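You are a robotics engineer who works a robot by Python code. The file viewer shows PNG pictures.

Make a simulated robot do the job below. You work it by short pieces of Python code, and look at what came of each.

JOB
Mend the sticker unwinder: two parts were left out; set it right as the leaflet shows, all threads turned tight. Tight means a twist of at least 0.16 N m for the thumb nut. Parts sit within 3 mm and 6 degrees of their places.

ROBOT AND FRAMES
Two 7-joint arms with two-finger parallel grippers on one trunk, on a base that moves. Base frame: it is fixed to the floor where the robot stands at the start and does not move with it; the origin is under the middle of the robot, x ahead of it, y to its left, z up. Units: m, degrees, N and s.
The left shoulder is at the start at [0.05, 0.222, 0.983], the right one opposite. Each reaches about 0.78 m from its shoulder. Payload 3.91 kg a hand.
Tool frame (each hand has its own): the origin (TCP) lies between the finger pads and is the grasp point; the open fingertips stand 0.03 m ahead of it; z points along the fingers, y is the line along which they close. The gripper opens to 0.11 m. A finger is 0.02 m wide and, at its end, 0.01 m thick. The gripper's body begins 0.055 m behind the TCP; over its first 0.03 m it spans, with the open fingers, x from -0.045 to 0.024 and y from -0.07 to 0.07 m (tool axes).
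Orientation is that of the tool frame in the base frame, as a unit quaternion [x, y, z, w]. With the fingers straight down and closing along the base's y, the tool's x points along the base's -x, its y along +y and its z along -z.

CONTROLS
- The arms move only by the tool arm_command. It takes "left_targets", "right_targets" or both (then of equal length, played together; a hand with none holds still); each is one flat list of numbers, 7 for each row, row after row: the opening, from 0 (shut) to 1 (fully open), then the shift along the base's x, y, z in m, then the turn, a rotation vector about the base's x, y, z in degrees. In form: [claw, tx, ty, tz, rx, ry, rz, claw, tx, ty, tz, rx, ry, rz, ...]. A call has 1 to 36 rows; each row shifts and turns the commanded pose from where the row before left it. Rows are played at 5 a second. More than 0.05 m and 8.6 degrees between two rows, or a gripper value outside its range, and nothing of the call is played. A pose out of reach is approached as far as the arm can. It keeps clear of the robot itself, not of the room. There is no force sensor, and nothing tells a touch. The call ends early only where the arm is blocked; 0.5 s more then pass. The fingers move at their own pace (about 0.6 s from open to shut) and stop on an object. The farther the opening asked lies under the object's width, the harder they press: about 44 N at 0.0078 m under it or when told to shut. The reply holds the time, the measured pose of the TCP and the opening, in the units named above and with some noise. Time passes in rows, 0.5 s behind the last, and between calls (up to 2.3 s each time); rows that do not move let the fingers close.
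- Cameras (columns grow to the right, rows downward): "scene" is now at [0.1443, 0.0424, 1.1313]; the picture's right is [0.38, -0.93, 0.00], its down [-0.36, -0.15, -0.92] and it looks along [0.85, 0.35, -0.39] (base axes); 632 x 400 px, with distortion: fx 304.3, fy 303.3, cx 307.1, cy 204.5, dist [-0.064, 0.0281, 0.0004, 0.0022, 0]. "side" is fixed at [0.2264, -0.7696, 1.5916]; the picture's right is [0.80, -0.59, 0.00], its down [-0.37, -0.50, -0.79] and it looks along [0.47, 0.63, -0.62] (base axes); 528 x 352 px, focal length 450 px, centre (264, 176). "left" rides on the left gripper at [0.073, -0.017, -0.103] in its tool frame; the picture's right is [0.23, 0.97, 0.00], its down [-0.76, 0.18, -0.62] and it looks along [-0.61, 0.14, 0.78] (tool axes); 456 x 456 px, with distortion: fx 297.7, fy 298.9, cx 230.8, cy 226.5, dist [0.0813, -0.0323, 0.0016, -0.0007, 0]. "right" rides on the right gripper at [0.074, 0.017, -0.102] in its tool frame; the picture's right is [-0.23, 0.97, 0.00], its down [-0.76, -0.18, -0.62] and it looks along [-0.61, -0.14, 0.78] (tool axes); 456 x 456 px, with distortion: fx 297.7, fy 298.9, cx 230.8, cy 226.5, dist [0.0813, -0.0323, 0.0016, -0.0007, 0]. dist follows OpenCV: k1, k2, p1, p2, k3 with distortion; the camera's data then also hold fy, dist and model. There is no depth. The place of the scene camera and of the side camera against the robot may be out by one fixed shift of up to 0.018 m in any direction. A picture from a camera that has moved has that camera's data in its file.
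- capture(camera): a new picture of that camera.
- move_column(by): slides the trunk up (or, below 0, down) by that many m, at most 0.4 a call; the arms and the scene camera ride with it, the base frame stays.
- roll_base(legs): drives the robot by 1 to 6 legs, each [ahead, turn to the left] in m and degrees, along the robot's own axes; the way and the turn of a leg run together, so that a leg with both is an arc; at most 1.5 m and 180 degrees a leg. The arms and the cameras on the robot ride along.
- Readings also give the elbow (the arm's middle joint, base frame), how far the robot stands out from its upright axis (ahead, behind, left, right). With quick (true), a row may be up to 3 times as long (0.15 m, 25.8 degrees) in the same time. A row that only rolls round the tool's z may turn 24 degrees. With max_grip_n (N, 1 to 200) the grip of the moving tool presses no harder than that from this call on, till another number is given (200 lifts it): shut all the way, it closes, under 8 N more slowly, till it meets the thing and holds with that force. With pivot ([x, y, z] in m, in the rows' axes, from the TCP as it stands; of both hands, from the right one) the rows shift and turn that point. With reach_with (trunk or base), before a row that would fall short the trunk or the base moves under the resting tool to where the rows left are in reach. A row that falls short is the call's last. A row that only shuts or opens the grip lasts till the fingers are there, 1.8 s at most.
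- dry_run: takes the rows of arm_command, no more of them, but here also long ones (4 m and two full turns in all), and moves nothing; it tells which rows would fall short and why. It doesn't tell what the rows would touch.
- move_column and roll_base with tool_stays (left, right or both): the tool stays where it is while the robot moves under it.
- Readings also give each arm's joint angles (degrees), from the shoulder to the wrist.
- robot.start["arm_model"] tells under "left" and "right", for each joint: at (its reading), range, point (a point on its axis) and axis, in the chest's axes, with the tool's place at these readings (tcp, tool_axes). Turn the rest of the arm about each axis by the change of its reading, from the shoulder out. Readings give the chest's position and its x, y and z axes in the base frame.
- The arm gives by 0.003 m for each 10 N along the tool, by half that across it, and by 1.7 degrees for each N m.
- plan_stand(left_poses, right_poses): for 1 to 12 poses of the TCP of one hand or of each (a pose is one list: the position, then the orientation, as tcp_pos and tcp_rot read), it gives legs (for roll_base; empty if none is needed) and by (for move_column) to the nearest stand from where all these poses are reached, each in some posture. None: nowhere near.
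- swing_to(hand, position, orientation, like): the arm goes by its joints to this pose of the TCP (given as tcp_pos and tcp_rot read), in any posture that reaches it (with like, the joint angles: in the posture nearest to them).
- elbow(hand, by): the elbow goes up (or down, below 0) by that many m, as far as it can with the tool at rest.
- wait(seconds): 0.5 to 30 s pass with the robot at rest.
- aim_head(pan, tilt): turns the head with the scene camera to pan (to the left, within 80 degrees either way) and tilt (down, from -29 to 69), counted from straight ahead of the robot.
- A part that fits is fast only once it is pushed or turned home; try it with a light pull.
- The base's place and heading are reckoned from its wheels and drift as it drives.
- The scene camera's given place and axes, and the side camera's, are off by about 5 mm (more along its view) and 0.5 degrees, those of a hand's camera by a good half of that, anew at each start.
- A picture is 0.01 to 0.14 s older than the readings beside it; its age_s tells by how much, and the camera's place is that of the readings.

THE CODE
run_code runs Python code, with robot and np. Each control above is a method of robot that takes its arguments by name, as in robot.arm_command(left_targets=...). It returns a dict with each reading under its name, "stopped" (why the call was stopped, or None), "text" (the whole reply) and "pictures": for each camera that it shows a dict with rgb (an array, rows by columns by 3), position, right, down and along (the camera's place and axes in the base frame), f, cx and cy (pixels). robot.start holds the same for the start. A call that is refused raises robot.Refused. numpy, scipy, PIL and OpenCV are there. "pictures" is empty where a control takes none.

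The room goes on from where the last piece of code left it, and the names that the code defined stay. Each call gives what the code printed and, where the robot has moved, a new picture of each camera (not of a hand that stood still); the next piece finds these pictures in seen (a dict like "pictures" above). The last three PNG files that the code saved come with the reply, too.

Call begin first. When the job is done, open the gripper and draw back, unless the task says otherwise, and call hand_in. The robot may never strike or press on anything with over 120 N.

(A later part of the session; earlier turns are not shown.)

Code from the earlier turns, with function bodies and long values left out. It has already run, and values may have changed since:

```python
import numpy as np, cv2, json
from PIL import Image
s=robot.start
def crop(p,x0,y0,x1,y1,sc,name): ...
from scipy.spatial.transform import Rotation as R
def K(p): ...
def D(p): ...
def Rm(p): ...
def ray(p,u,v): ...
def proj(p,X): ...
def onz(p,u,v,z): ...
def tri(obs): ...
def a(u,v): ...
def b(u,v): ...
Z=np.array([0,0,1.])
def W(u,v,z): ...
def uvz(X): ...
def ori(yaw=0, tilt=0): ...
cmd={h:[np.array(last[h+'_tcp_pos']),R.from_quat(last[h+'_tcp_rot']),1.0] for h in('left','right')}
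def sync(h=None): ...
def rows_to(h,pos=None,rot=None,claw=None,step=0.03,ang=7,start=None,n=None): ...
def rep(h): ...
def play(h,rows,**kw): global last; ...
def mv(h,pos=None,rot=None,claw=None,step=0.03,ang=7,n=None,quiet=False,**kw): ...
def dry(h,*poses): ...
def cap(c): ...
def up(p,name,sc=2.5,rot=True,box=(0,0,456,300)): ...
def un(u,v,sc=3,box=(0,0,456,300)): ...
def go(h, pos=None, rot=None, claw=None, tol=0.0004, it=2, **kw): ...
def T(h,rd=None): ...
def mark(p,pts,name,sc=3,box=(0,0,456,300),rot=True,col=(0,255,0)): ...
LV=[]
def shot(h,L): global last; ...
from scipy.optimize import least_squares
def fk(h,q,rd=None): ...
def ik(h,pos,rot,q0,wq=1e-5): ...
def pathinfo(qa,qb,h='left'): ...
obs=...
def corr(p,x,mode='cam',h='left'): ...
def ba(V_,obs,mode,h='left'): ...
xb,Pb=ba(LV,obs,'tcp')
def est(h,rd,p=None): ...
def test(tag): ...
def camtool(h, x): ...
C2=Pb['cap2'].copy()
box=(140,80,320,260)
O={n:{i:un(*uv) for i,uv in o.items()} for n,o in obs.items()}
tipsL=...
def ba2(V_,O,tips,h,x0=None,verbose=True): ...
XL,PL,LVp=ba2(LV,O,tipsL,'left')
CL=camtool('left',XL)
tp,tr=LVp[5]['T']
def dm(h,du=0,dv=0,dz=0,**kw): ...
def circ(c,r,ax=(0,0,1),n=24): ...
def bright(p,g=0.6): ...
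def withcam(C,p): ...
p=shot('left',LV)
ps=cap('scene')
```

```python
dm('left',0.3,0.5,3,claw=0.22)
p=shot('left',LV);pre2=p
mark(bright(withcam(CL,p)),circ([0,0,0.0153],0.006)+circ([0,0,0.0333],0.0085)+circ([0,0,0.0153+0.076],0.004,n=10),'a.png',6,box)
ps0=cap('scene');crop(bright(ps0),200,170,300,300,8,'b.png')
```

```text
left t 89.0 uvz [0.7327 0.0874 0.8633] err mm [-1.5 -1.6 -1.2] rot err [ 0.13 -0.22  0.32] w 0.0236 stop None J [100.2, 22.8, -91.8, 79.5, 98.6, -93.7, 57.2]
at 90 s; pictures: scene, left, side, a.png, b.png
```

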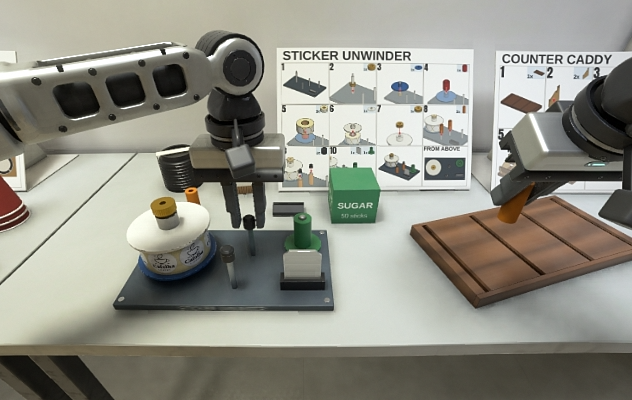

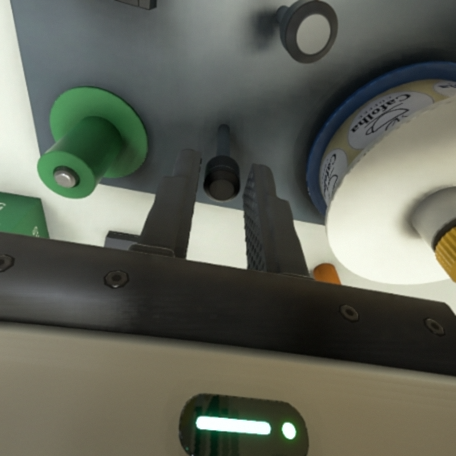

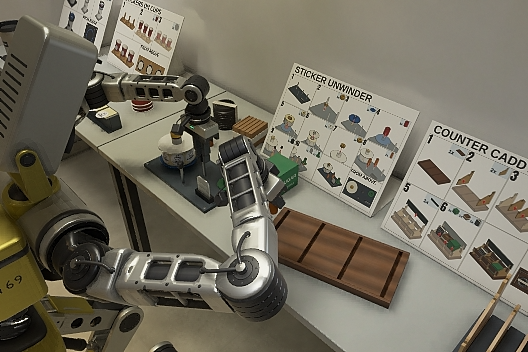

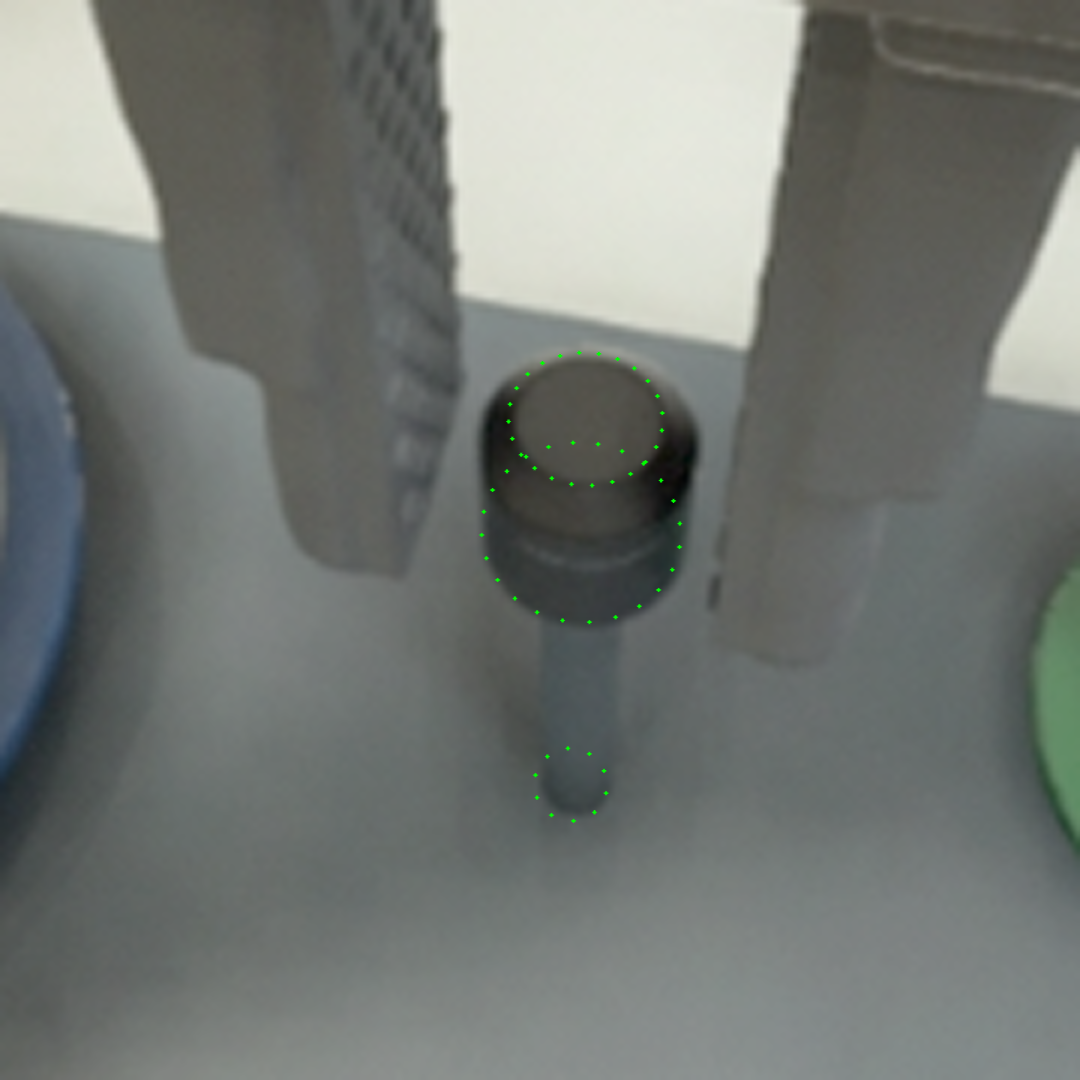

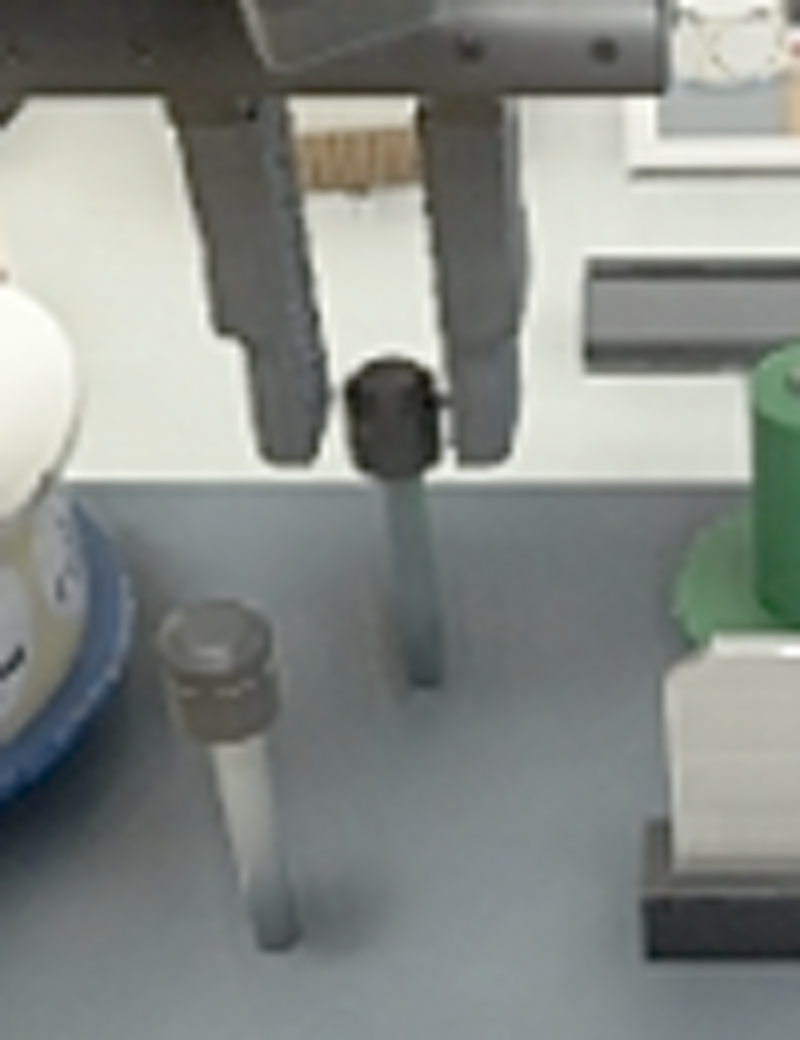

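```python
def gray(p): return cv2.cvtColor(np.asarray(p['rgb'],np.uint8),cv2.COLOR_RGB2GRAY).astype(np.float32)
def shift(p0,p1,c,hw=10,sr=8):
    x,y=int(round(c[0])),int(round(c[1]));g0=gray(p0);g1=gray(p1)
    g0=cv2.copyMakeBorder(g0,60,60,60,60,cv2.BORDER_REPLICATE);g1=cv2.copyMakeBorder(g1,60,60,60,60,cv2.BORDER_REPLICATE);x+=60;y+=60
    m=cv2.matchTemplate(g1[y-hw-sr:y+hw+sr+1,x-hw-sr:x+hw+sr+1],g0[y-hw:y+hw+1,x-hw:x+hw+1],cv2.TM_CCOEFF_NORMED)
    j,i=np.unravel_index(m.argmax(),m.shape)
    if min(i,j)==0 or max(i,j)==2*sr: return np.array([i-sr,j-sr,0.])
    return np.array([i-sr+(m[j,i-1]-m[j,i+1])/(2*(m[j,i-1]-2*m[j,i]+m[j,i+1])),j-sr+(m[j-1,i]-m[j+1,i])/(2*(m[j-1,i]-2*m[j,i]+m[j+1,i])),m[j,i]]).round(2)
def platecheck(p0,p1):
    # plate corners and spool relative to the sugar box (scene camera)
    ref=shift(p0,p1,(352,208),12)[:2]
    return [list((shift(p0,p1,c,8)[:2]-ref).round(2)) for c in[(121,302),(327,303),(303,217)]]
mv('left',claw=0.0,n=1,max_grip_n=30)
last=robot.wait(seconds=0.5);rep('left')
grip2=shot('left',LV);grip2cmd=[cmd['left'][0].copy(),cmd['left'][1]]
print('shift at grip',shift(pre2,grip2,(66,178),14),shift(pre2,grip2,(310,35),22),np.array(platecheck(ps0,cap('scene'))).ravel())
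for i in range(3):
    dm('left',0,0,2);p=cap('left');print('spool',shift(grip2,p,(66,178),14,14),'cap',shift(grip2,p,(222,185),12),'plate',np.array(platecheck(ps0,cap('scene'))).ravel())
up(bright(p),'a.png',6,box=box);crop(bright(cap('scene')),200,170,300,300,8,'b.png')
```

```text
left t 90.1 uvz [0.7328 0.0871 0.8633] err mm [-1.5 -1.9 -1.2] rot err [ 0.02 -0.23  0.32] w 0.0171 stop None J [100.1, 22.8, -91.8, 79.5, 98.6, -93.7, 57.2]
left t 90.6 uvz [0.7328 0.0871 0.8633] err mm [-1.5 -1.9 -1.2] rot err [ 0.02 -0.23  0.32] w 0.0171 stop None J [100.1, 22.8, -91.8, 79.5, 98.6, -93.7, 57.2]
shift at grip [0.82 0.11 0.99] [1.12 0.27 1.  ] [ 0.   -0.04  0.08  0.    0.01 -0.05]
left t 91.5 uvz [0.7328 0.0871 0.8633] err mm [-1.5 -1.9 -3.2] rot err [ 0.01 -0.11  0.32] w 0.0171 stop None J [100.2, 22.7, -91.8, 79.5, 98.7, -93.8, 57.2]
spool [-0.04  0.03  1.  ] cap [-0.04 -0.12  0.99] plate [-0.09 -0.05  0.08  0.03  0.02 -0.07]
left t 92.2 uvz [0.7332 0.0886 0.8678] err mm [-1.1 -0.5 -0.7] rot err [-0.11 -0.12  0.32] w 0.0171 stop None J [100.4, 22.7, -91.5, 79.1, 98.9, -94.1, 56.9]
spool [ 2.95 -4.38  0.98] cap [-0.05 -0.13  0.99] plate [ 0.12 -0.03  0.06 -0.05 -0.02  0.04]
left t 92.6 uvz [0.7336 0.0895 0.8686] err mm [-0.6  0.5 -1.9] rot err [-0.11 -0.12  0.32] w 0.0171 stop None J [100.6, 22.7, -91.4, 79.1, 98.9, -94.3, 57.0]
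spool [ 3.9  -6.01  0.99] cap [-0.02 -0.16  0.99] plate [ 0.03 -0.03  0.08 -0.01 -0.01 -0.03]
at 93 s; pictures: scene, left, side, a.png, b.png
```

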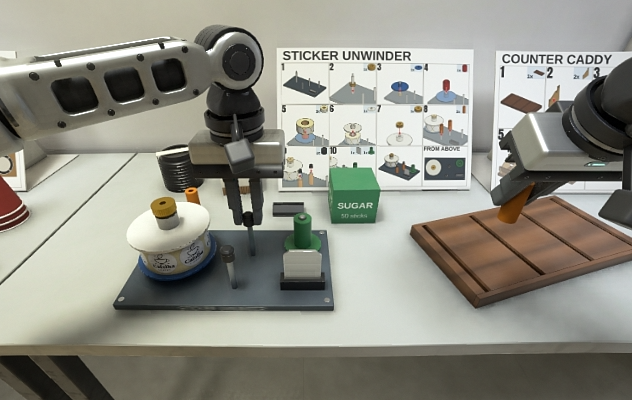

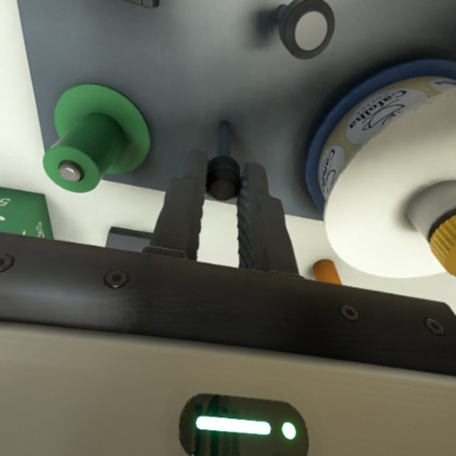

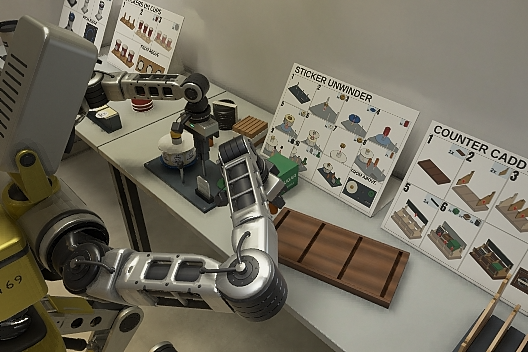

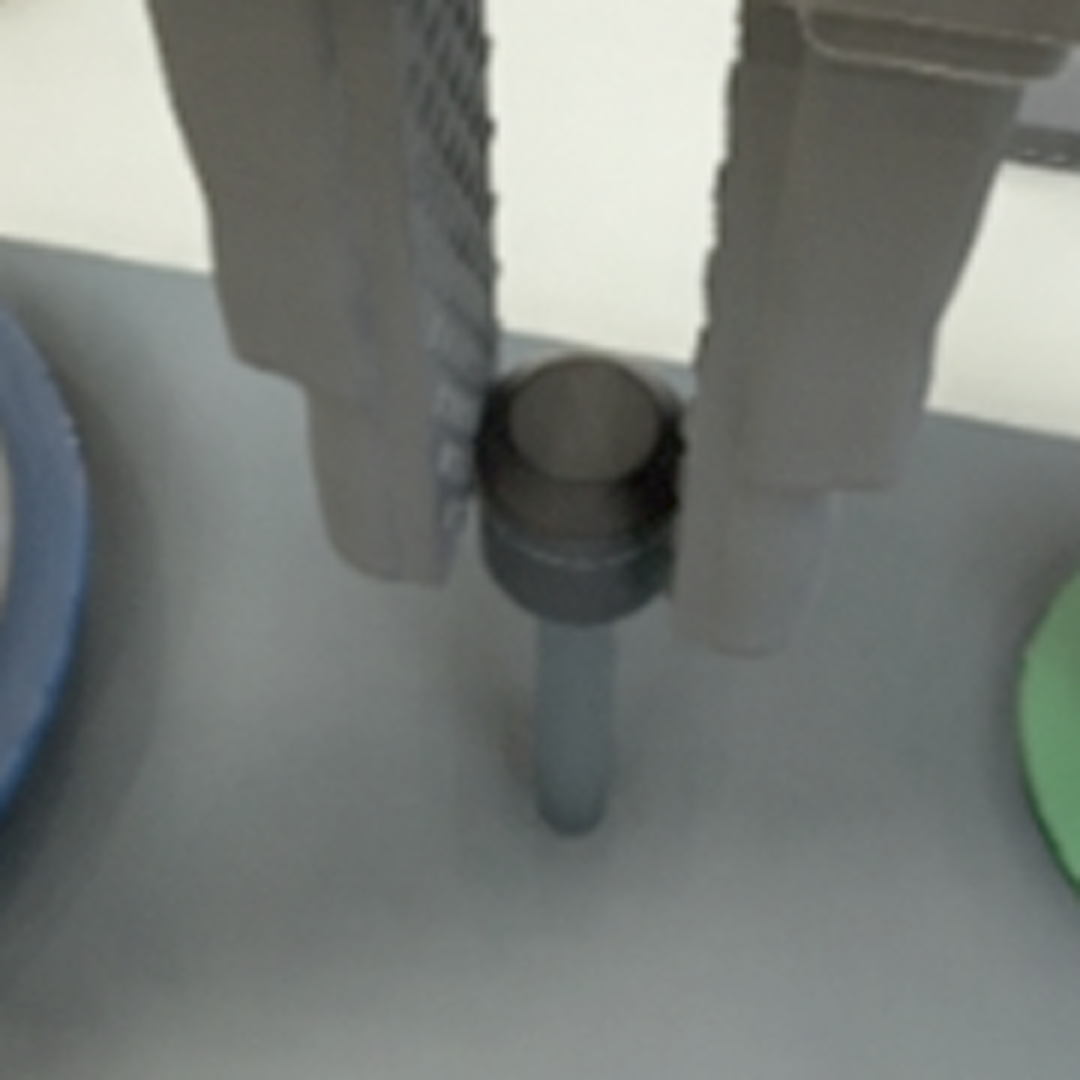

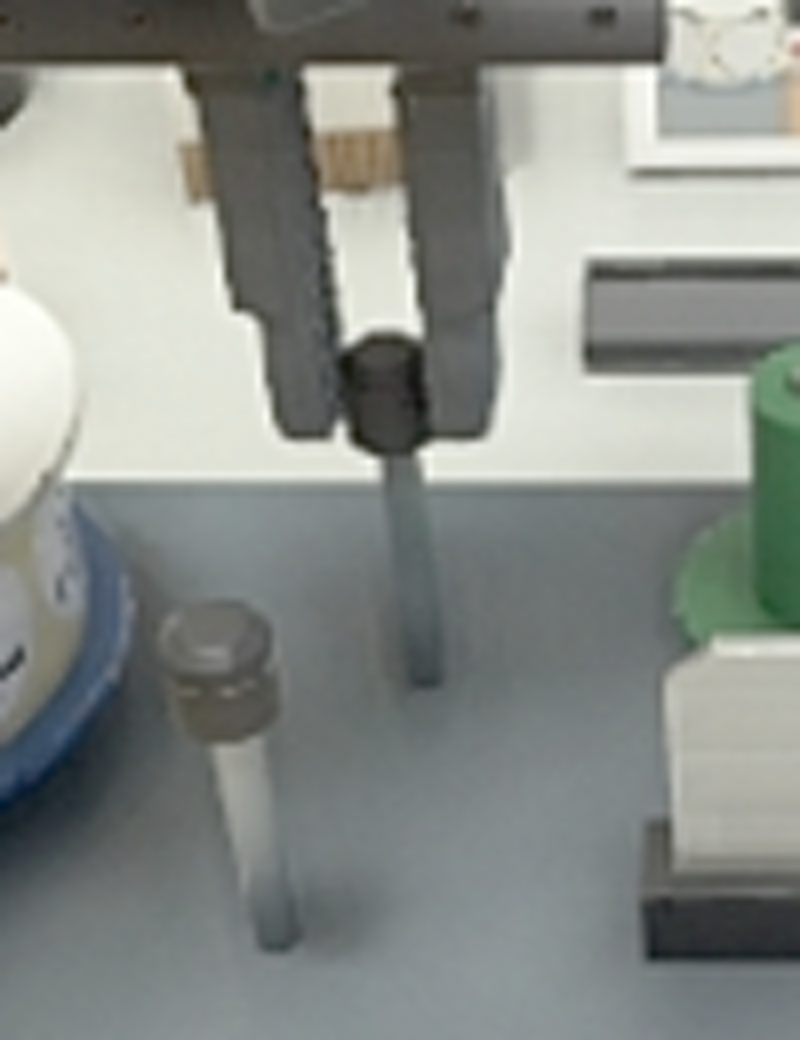

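```python
ref2={0:grip2,6:p}
for k in(8,10,12,14,16,18):
    dm('left',0,0,2,quiet=True);p=shot('left',[]);ref2[k]=p
    print(k,uvz(T('left')[0]),'spool',shift(grip2,p,(66,178),14,24),'cap',shift(grip2,p,(222,185),12))
    if k==12: crop(bright(cap('scene')),200,170,300,300,8,'c.png')
dm('left',0,0,15,step=0.008);p=shot('left',LV)
up(bright(p),'a.png',6,box=box);crop(bright(cap('scene')),200,170,300,300,8,'b.png')
```

```text
8 [0.7325 0.0889 0.8713] spool [ 5.32 -8.    0.98] cap [ 0.   -0.2   0.99]
10 [0.7341 0.0886 0.8741] spool [  6.58 -11.68   0.97] cap [ 0.17 -0.25  0.98]
12 [0.7339 0.0887 0.8754] spool [  8.02 -13.52   0.95] cap [ 0.16 -0.25  0.98]
14 [0.7338 0.0895 0.8775] spool [ 10.05 -15.39   0.95] cap [ 0.1  -0.26  0.98]
16 [0.7334 0.0874 0.8791] spool [ 12.59 -16.02   0.94] cap [ 0.05 -0.26  0.98]
18 [0.7339 0.0879 0.8813] spool [ 13.98 -18.21   0.94] cap [ 0.07 -0.3   0.98]
left t 99.7 uvz [0.734  0.0874 0.8984] err mm [-0.2 -1.6  0.9] rot err [ 0.01 -0.11  0.32] w 0.0171 stop None J [104.2, 21.7, -91.4, 77.0, 101.9, -96.5, 56.1]
at 100 s; pictures: scene, left, side, c.png, a.png, b.png
```

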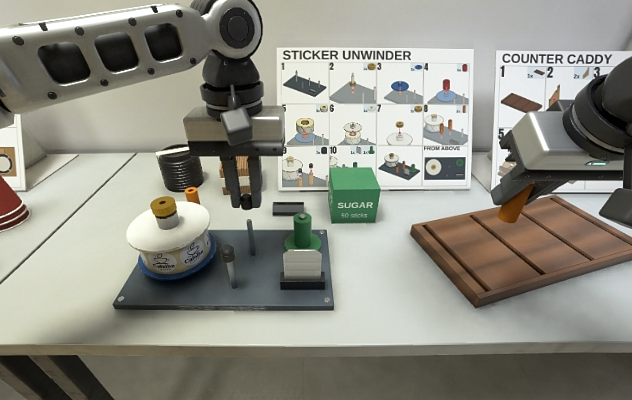

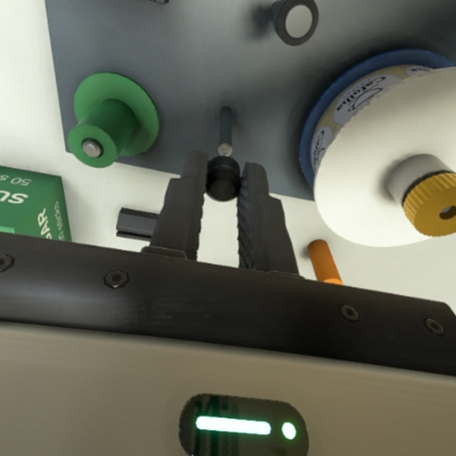

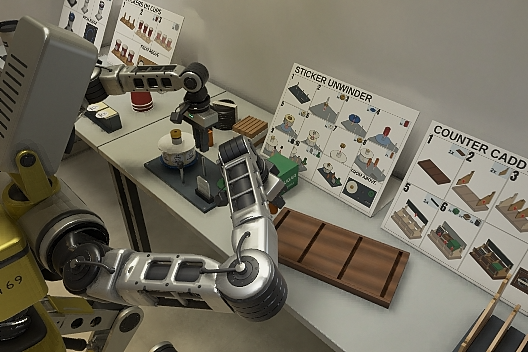

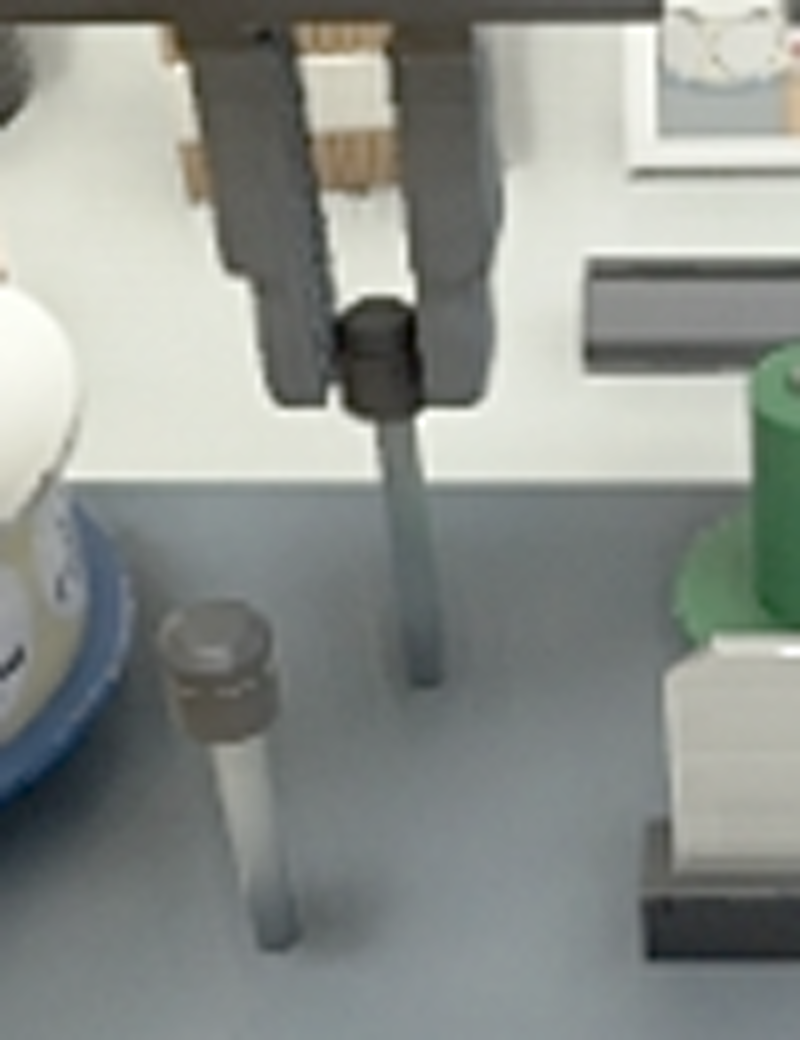

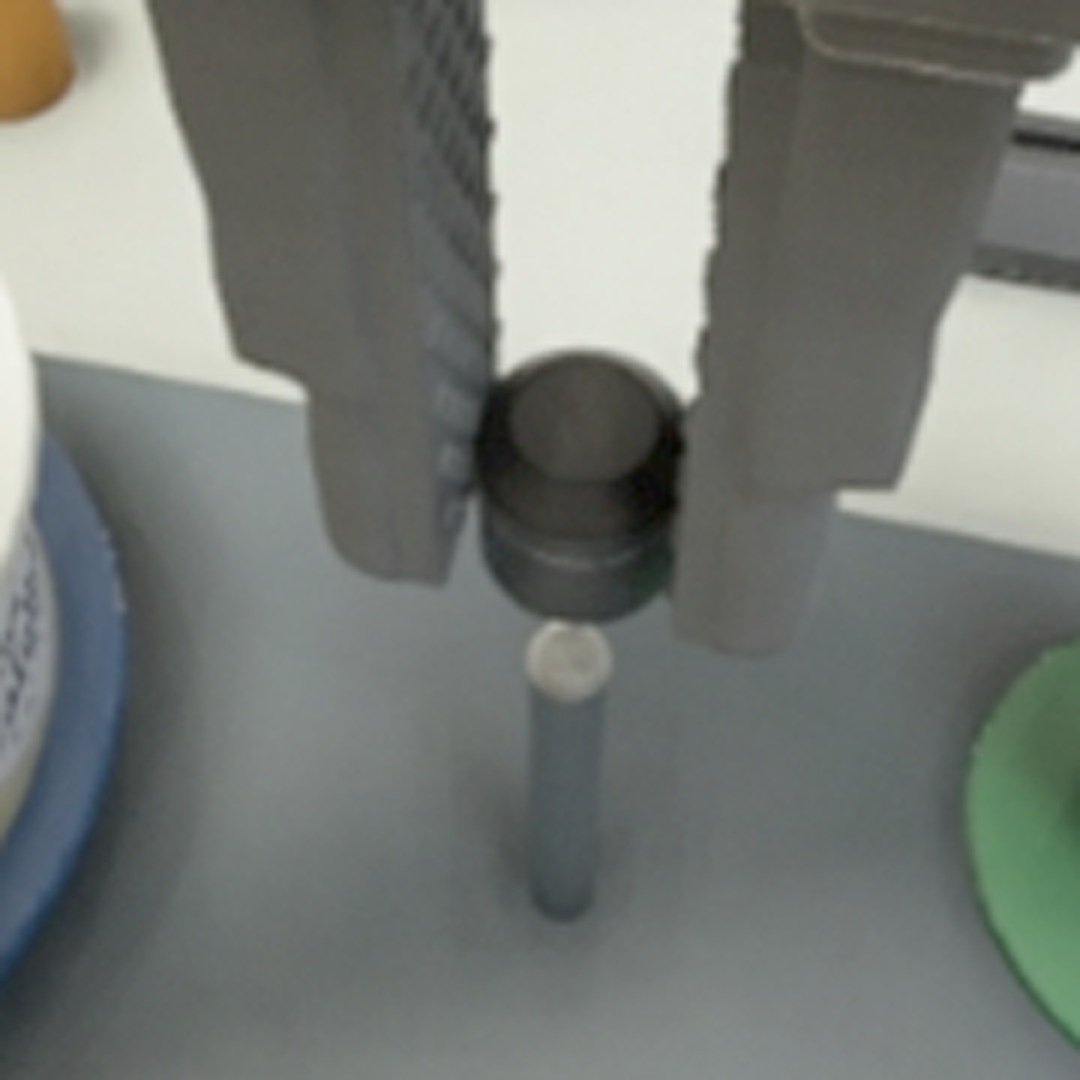

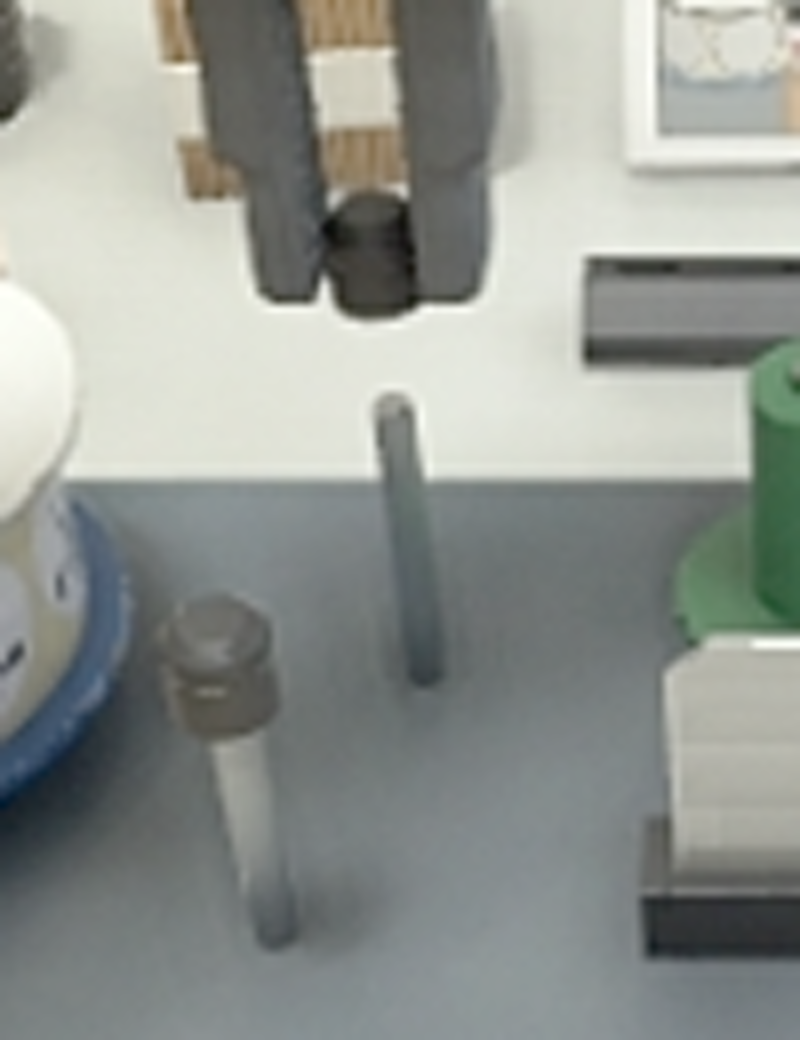

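```python
P2=PL['cap2'].copy();P2[2]=0.840
P1=PL['cap1'].copy();P1[2]=0.840
capcmd2=[cmd['left'][0].copy(),cmd['left'][1]]
LVIEW=(W(0.680,0.240,0.985),ori(-70,45))
dry('left',(W(0.72,0.12,0.97),ori(0,0)),LVIEW)
mv('left',W(0.72,0.12,0.97),ori(0,0));mv('left',*LVIEW)
last=robot.wait(seconds=0.5)
sync('right')
dry('right',(W(0.71,-0.05,0.95),ori(15,30)),(W(0.7333,0.088,0.92),ori(20,30)),(W(0.7333,0.088,0.82),ori(20,30)))
mv('right',W(0.71,-0.05,0.95),ori(15,30))
RV=[]
p=shot('right',RV);up(bright(p,0.8),'a.png',3)
```

```text
every row is in reach
left t 101.2 uvz [0.7201 0.1211 0.9705] err mm [0.1 1.1 0.5] rot err [-0.11 -0.12  0.32] w 0.0171 stop None J [110.3, 25.6, -87.1, 76.5, 105.4, -105.1, 53.7]
left t 104.2 uvz [0.6819 0.2402 0.9854] err mm [1.9 0.2 0.4] rot err [-0.34 -0.26  0.09] w 0.0171 stop None J [90.3, 68.7, -64.4, 100.3, 121.1, -77.7, -33.9]
every row is in reach
right t 106.5 uvz [ 0.7102 -0.0498  0.9509] err mm [0.2 0.2 0.9] rot err [-0.22  0.27  0.2 ] w 0.0217 stop None J [118.3, 28.0, -99.1, 104.2, -91.1, 74.0, -117.1]
at 107 s; pictures: scene, right, left, side, a.png
```

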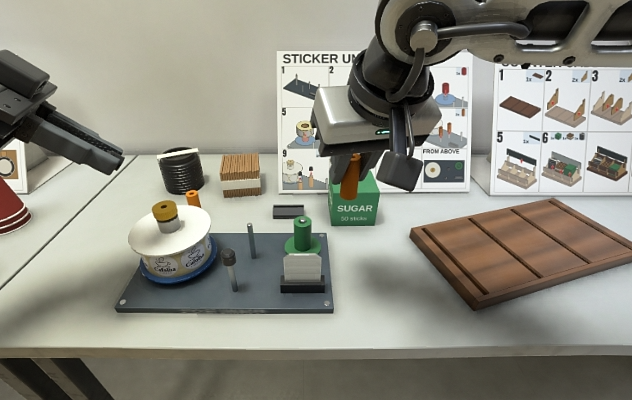

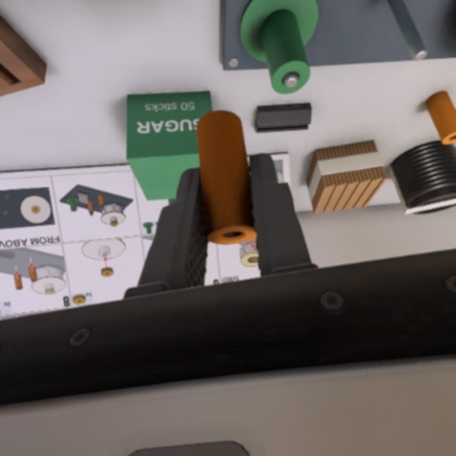

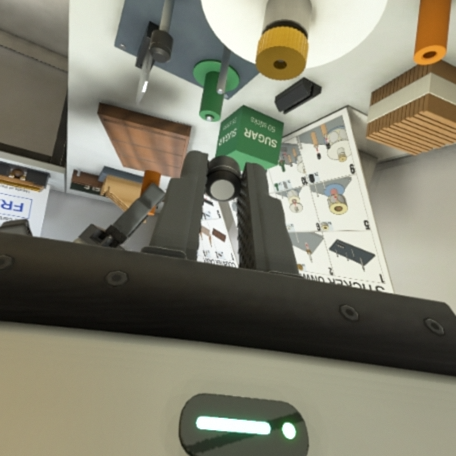

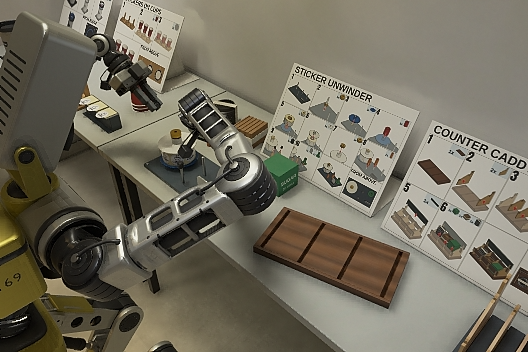

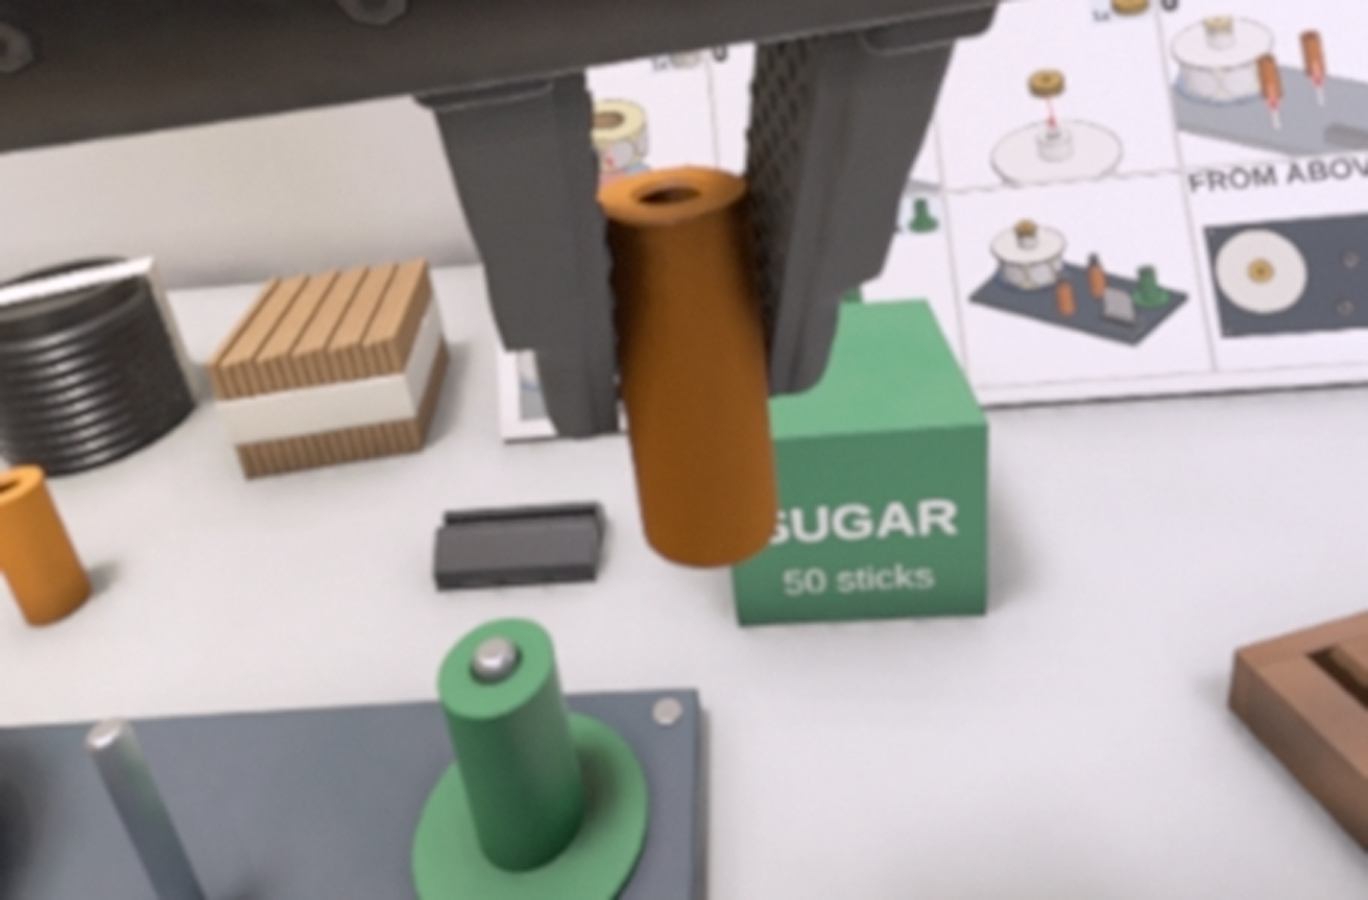

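```python
mv('right',W(0.7333,0.088,0.94),ori(20,30))
mv('right',W(0.7333,0.088,0.905),ori(20,30),step=0.012)
pr=shot('right',RV);pl=shot('left',LV);rep('right')
boxR=(150,10,300,170);boxL=(150,10,290,160)
up(bright(pr,0.8),'a.png',6,box=boxR);up(bright(pl,0.8),'b.png',7,box=boxL)
```

```text
right t 108.4 uvz [0.7326 0.0887 0.9441] err mm [-0.7  0.7  4.1] rot err [-0.24  0.24 -0.2 ] w 0.0217 stop None J [113.7, 2.8, -96.8, 79.9, -91.1, 72.9, -120.2]
right t 109.3 uvz [0.7328 0.0871 0.9059] err mm [-0.5 -0.9  0.9] rot err [ 0.03  0.19 -0.26] w 0.0217 stop None J [110.6, 3.2, -99.6, 82.9, -95.0, 69.6, -116.6]
right t 110.3 uvz [0.7326 0.0871 0.9061] err mm [-0.7 -0.9  1.1] rot err [ 0.02  0.07 -0.16] w 0.0217 stop None J [110.6, 3.2, -99.5, 82.9, -95.0, 69.6, -116.7]
at 110 s; pictures: scene, right, side, a.png, b.png
```

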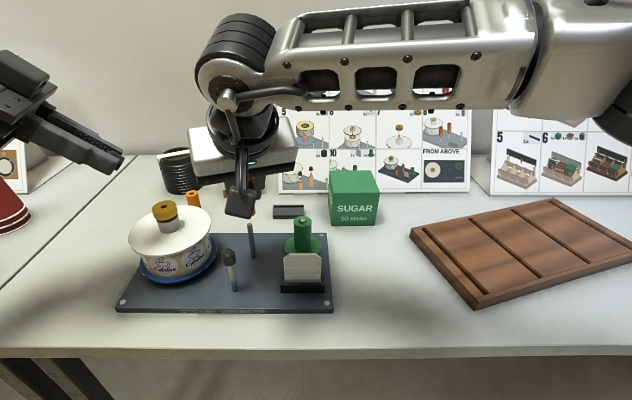

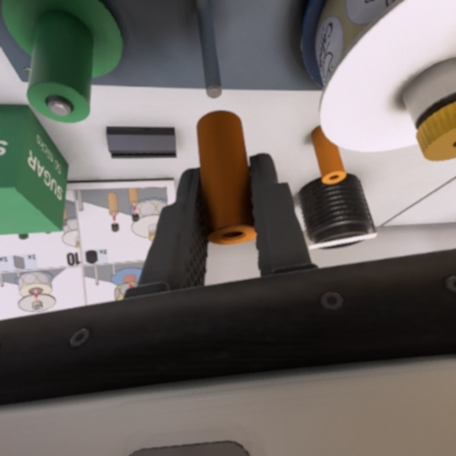

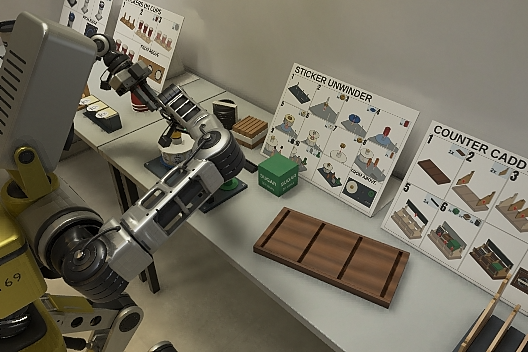

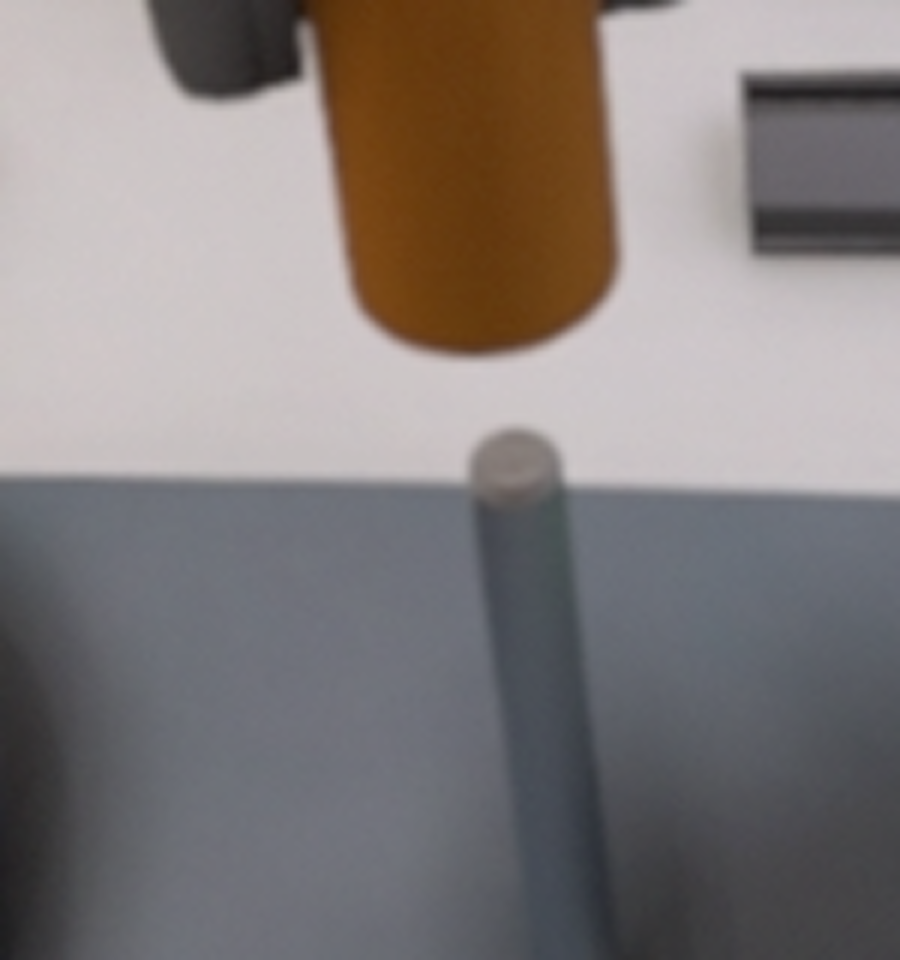

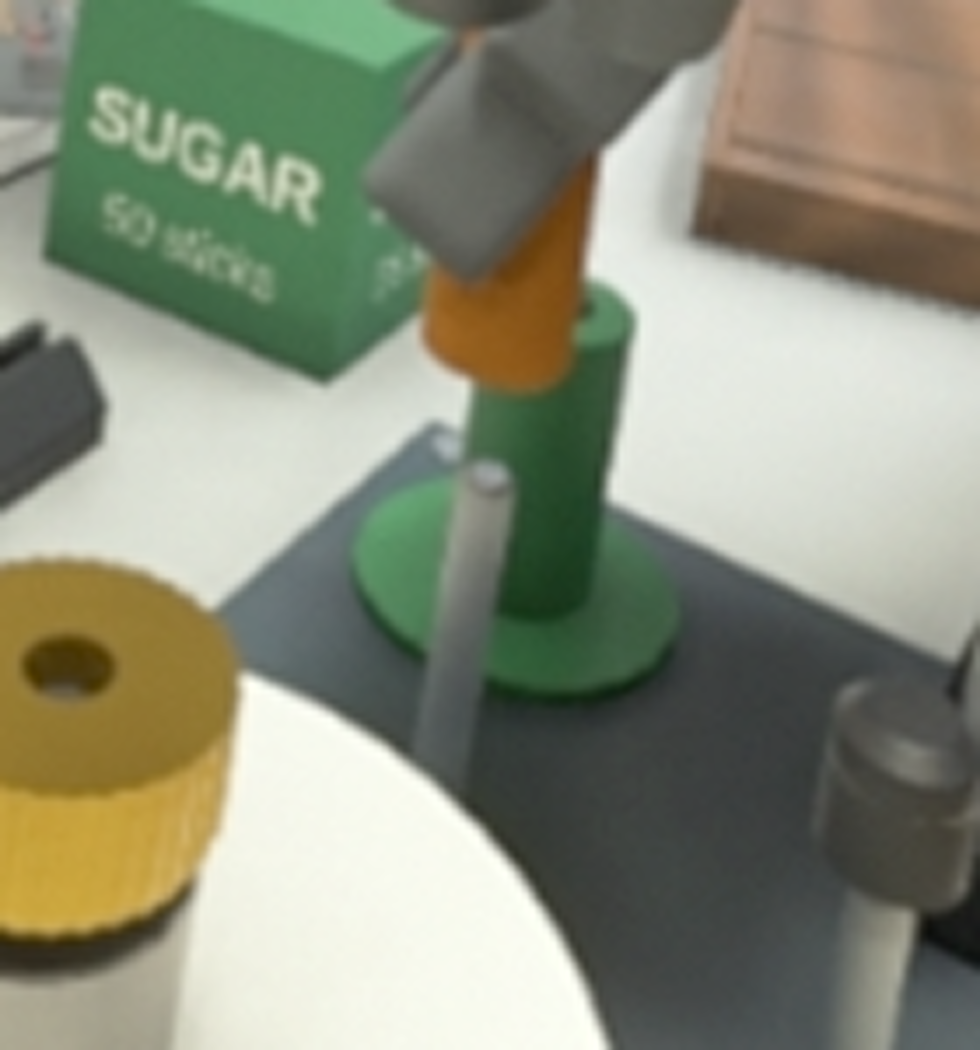

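```python
from scipy.ndimage import gaussian_filter1d, map_coordinates
def rect(p,P,z0=-40,z1=60,hw=22,res=0.1):
    d=P-p['position'];d[2]=0;d/=np.linalg.norm(d);e=np.cross(d,Z)  # e: to the right in the view
    xs=np.arange(-hw,hw+res/2,res);zs=np.arange(z1,z0-res/2,-res)
    G=P+0.001*(xs[None,:,None]*e+zs[:,None,None]*Z)
    uv=proj(p,G.reshape(-1,3)).reshape(len(zs),len(xs),2)
    im=np.stack([map_coordinates(np.asarray(p['rgb'],float)[...,c],[uv[...,1],uv[...,0]],order=3,mode='nearest') for c in range(3)],-1)
    return dict(im=im,xs=xs,zs=zs,e=e,d=d)
def edges(Rr,za,zb,r,c0=0,sr=2.5,dr=0.7):
    m=(Rr['zs']>=za)&(Rr['zs']<=zb);prof=Rr['im'][m].mean(0);xs=Rr['xs']
    g=np.linalg.norm(gaussian_filter1d(prof,2.5,axis=0,order=1),axis=1)
    best=None
    for rr in np.arange(r-dr,r+dr+.01,0.025):
        cs=np.arange(c0-sr,c0+sr,0.025);sc_=np.sqrt(np.interp(cs-rr,xs,g))+np.sqrt(np.interp(cs+rr,xs,g));i=sc_.argmax()
        if best is None or sc_[i]>best[0]: best=(sc_[i],cs[i],rr)
    return round(float(best[1]),2),round(float(best[2]),2)
def showrect(Rs,name,g=0.75):
    ims=[]
    for Rr in Rs:
        im=np.ascontiguousarray((255*(np.clip(Rr['im'],0,255)/255)**g).astype(np.uint8))
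        for z in range(int(np.ceil(Rr['zs'][-1]/5))*5,int(Rr['zs'][0])+1,5):
            j=int(np.argmin(abs(Rr['zs']-z)));cv2.line(im,(0,j),(12,j),(255,0,0),1);cv2.putText(im,str(z),(14,j+4),0,0.4,(255,0,0),1)
        i=len(Rr['xs'])//2;im[::6,i]=(0,255,255);ims.append(im)
    Image.fromarray(np.hstack(ims)).save(name)
def cams():
    pr=shot('right',[]);pl=cap('left');pl['T']=T('left')
    return pr,corr(pl,XL,'cam')
pr,pl=cams();Ra=rect(pr,P2);Rb=rect(pl,P2);showrect([Ra,Rb],'a.png')
for Rr in(Ra,Rb):
    print(uvz(Rr['e']),'post',[edges(Rr,z-4,z,4) for z in(-4,-10,-16,-22,-28)],'roller',[edges(Rr,z,z+3,11) for z in(20,23,26,29,32,35)])
```

```text
[ 0.1874 -0.9823  0.    ] post [(-0.3, 4.0), (-0.4, 4.0), (-0.35, 4.05), (-0.4, 4.0), (-0.35, 3.95)] roller [(-0.75, 10.95), (-0.75, 10.95), (-0.75, 10.95), (-0.75, 10.95), (-0.75, 10.95), (-0.75, 10.95)]
[-0.9269 -0.3752  0.    ] post [(1.25, 4.25), (1.2, 4.2), (1.05, 4.15), (1.1, 4.2), (1.25, 4.35)] roller [(-1.25, 11.05), (-0.0, 11.7), (-1.3, 11.5), (-1.0, 11.0), (-1.55, 11.35), (-0.85, 10.65)]
at 111 s; pictures: scene, side, a.png
```

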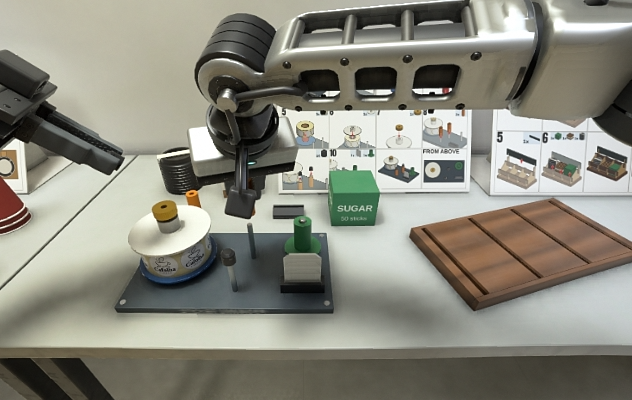

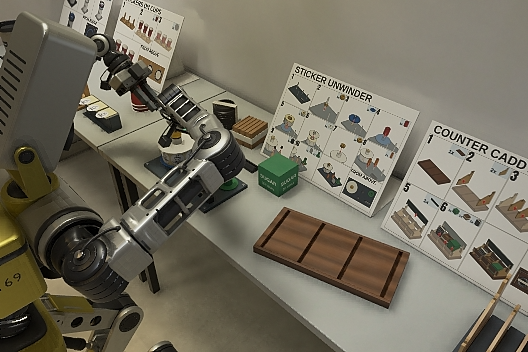

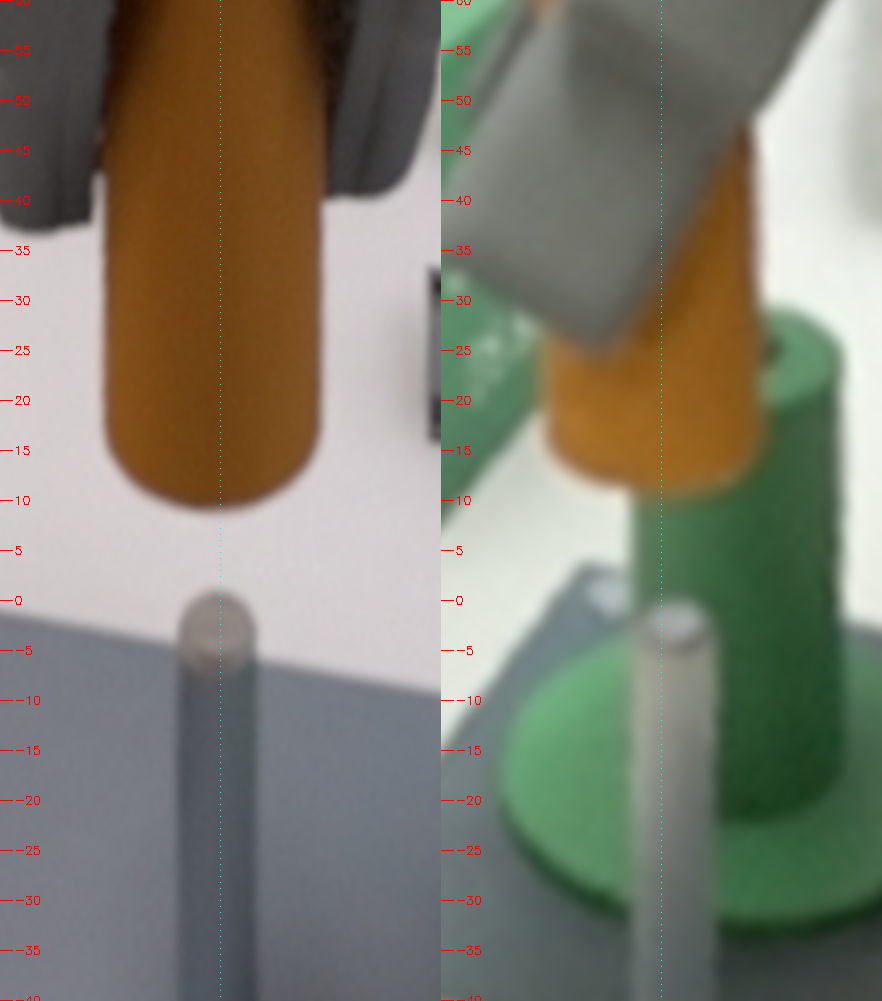

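```python
def solve2(Ra,Rb,a,b):
    d=np.linalg.solve(np.array([Ra['e'][:2],Rb['e'][:2]]),[a,b]);return uvz(np.r_[d,0])[:2]
d=solve2(Ra,Rb,0.4,2.3);print(d)
dm('right',d[0],d[1],-14.5,step=0.005)
def meas(P,zb):
    global Ra,Rb,pr,pl
    pr,pl=cams();Ra=rect(pr,P);Rb=rect(pl,P);showrect([Ra,Rb],'a.png');out=[]
    for Rr,zz in((Ra,(zb+2,zb+5,zb+8,zb+11)),(Rb,(zb+0.5,zb+2,zb+3.5))):
        po=[edges(Rr,z-4,z,4) for z in(-12,-16,-20,-24)];ro=[edges(Rr,z,z+2.5,11,sr=3.5) for z in zz]
        print('post',po,'roller',ro);out.append(np.median([x[0] for x in po])-np.median([x[0] for x in ro]))
    d=solve2(Ra,Rb,*out);print('need',np.round(out,2),'-> du,dv',d);return d
d=meas(P2,3)
```

```text
[-2.1504 -0.8174]
right t 111.9 uvz [0.7309 0.088  0.8927] err mm [-0.3  0.8  2.2] rot err [-0.03  0.29 -0.14] w 0.0217 stop None J [109.6, 3.3, -100.5, 84.2, -96.4, 68.6, -115.1]
post [(0.15, 4.05), (0.2, 4.0), (0.2, 4.1), (0.15, 4.05)] roller [(-0.7, 11.3), (-0.7, 11.3), (-0.7, 11.3), (-0.65, 11.35)]
post [(1.35, 4.15), (1.1, 4.2), (1.05, 4.25), (1.1, 4.4)] roller [(1.85, 10.85), (1.85, 10.95), (1.85, 11.05)]
need [ 0.88 -0.75] -> du,dv [ 1.0862 -0.6846]
at 112 s; pictures: scene, right, side, a.png
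```

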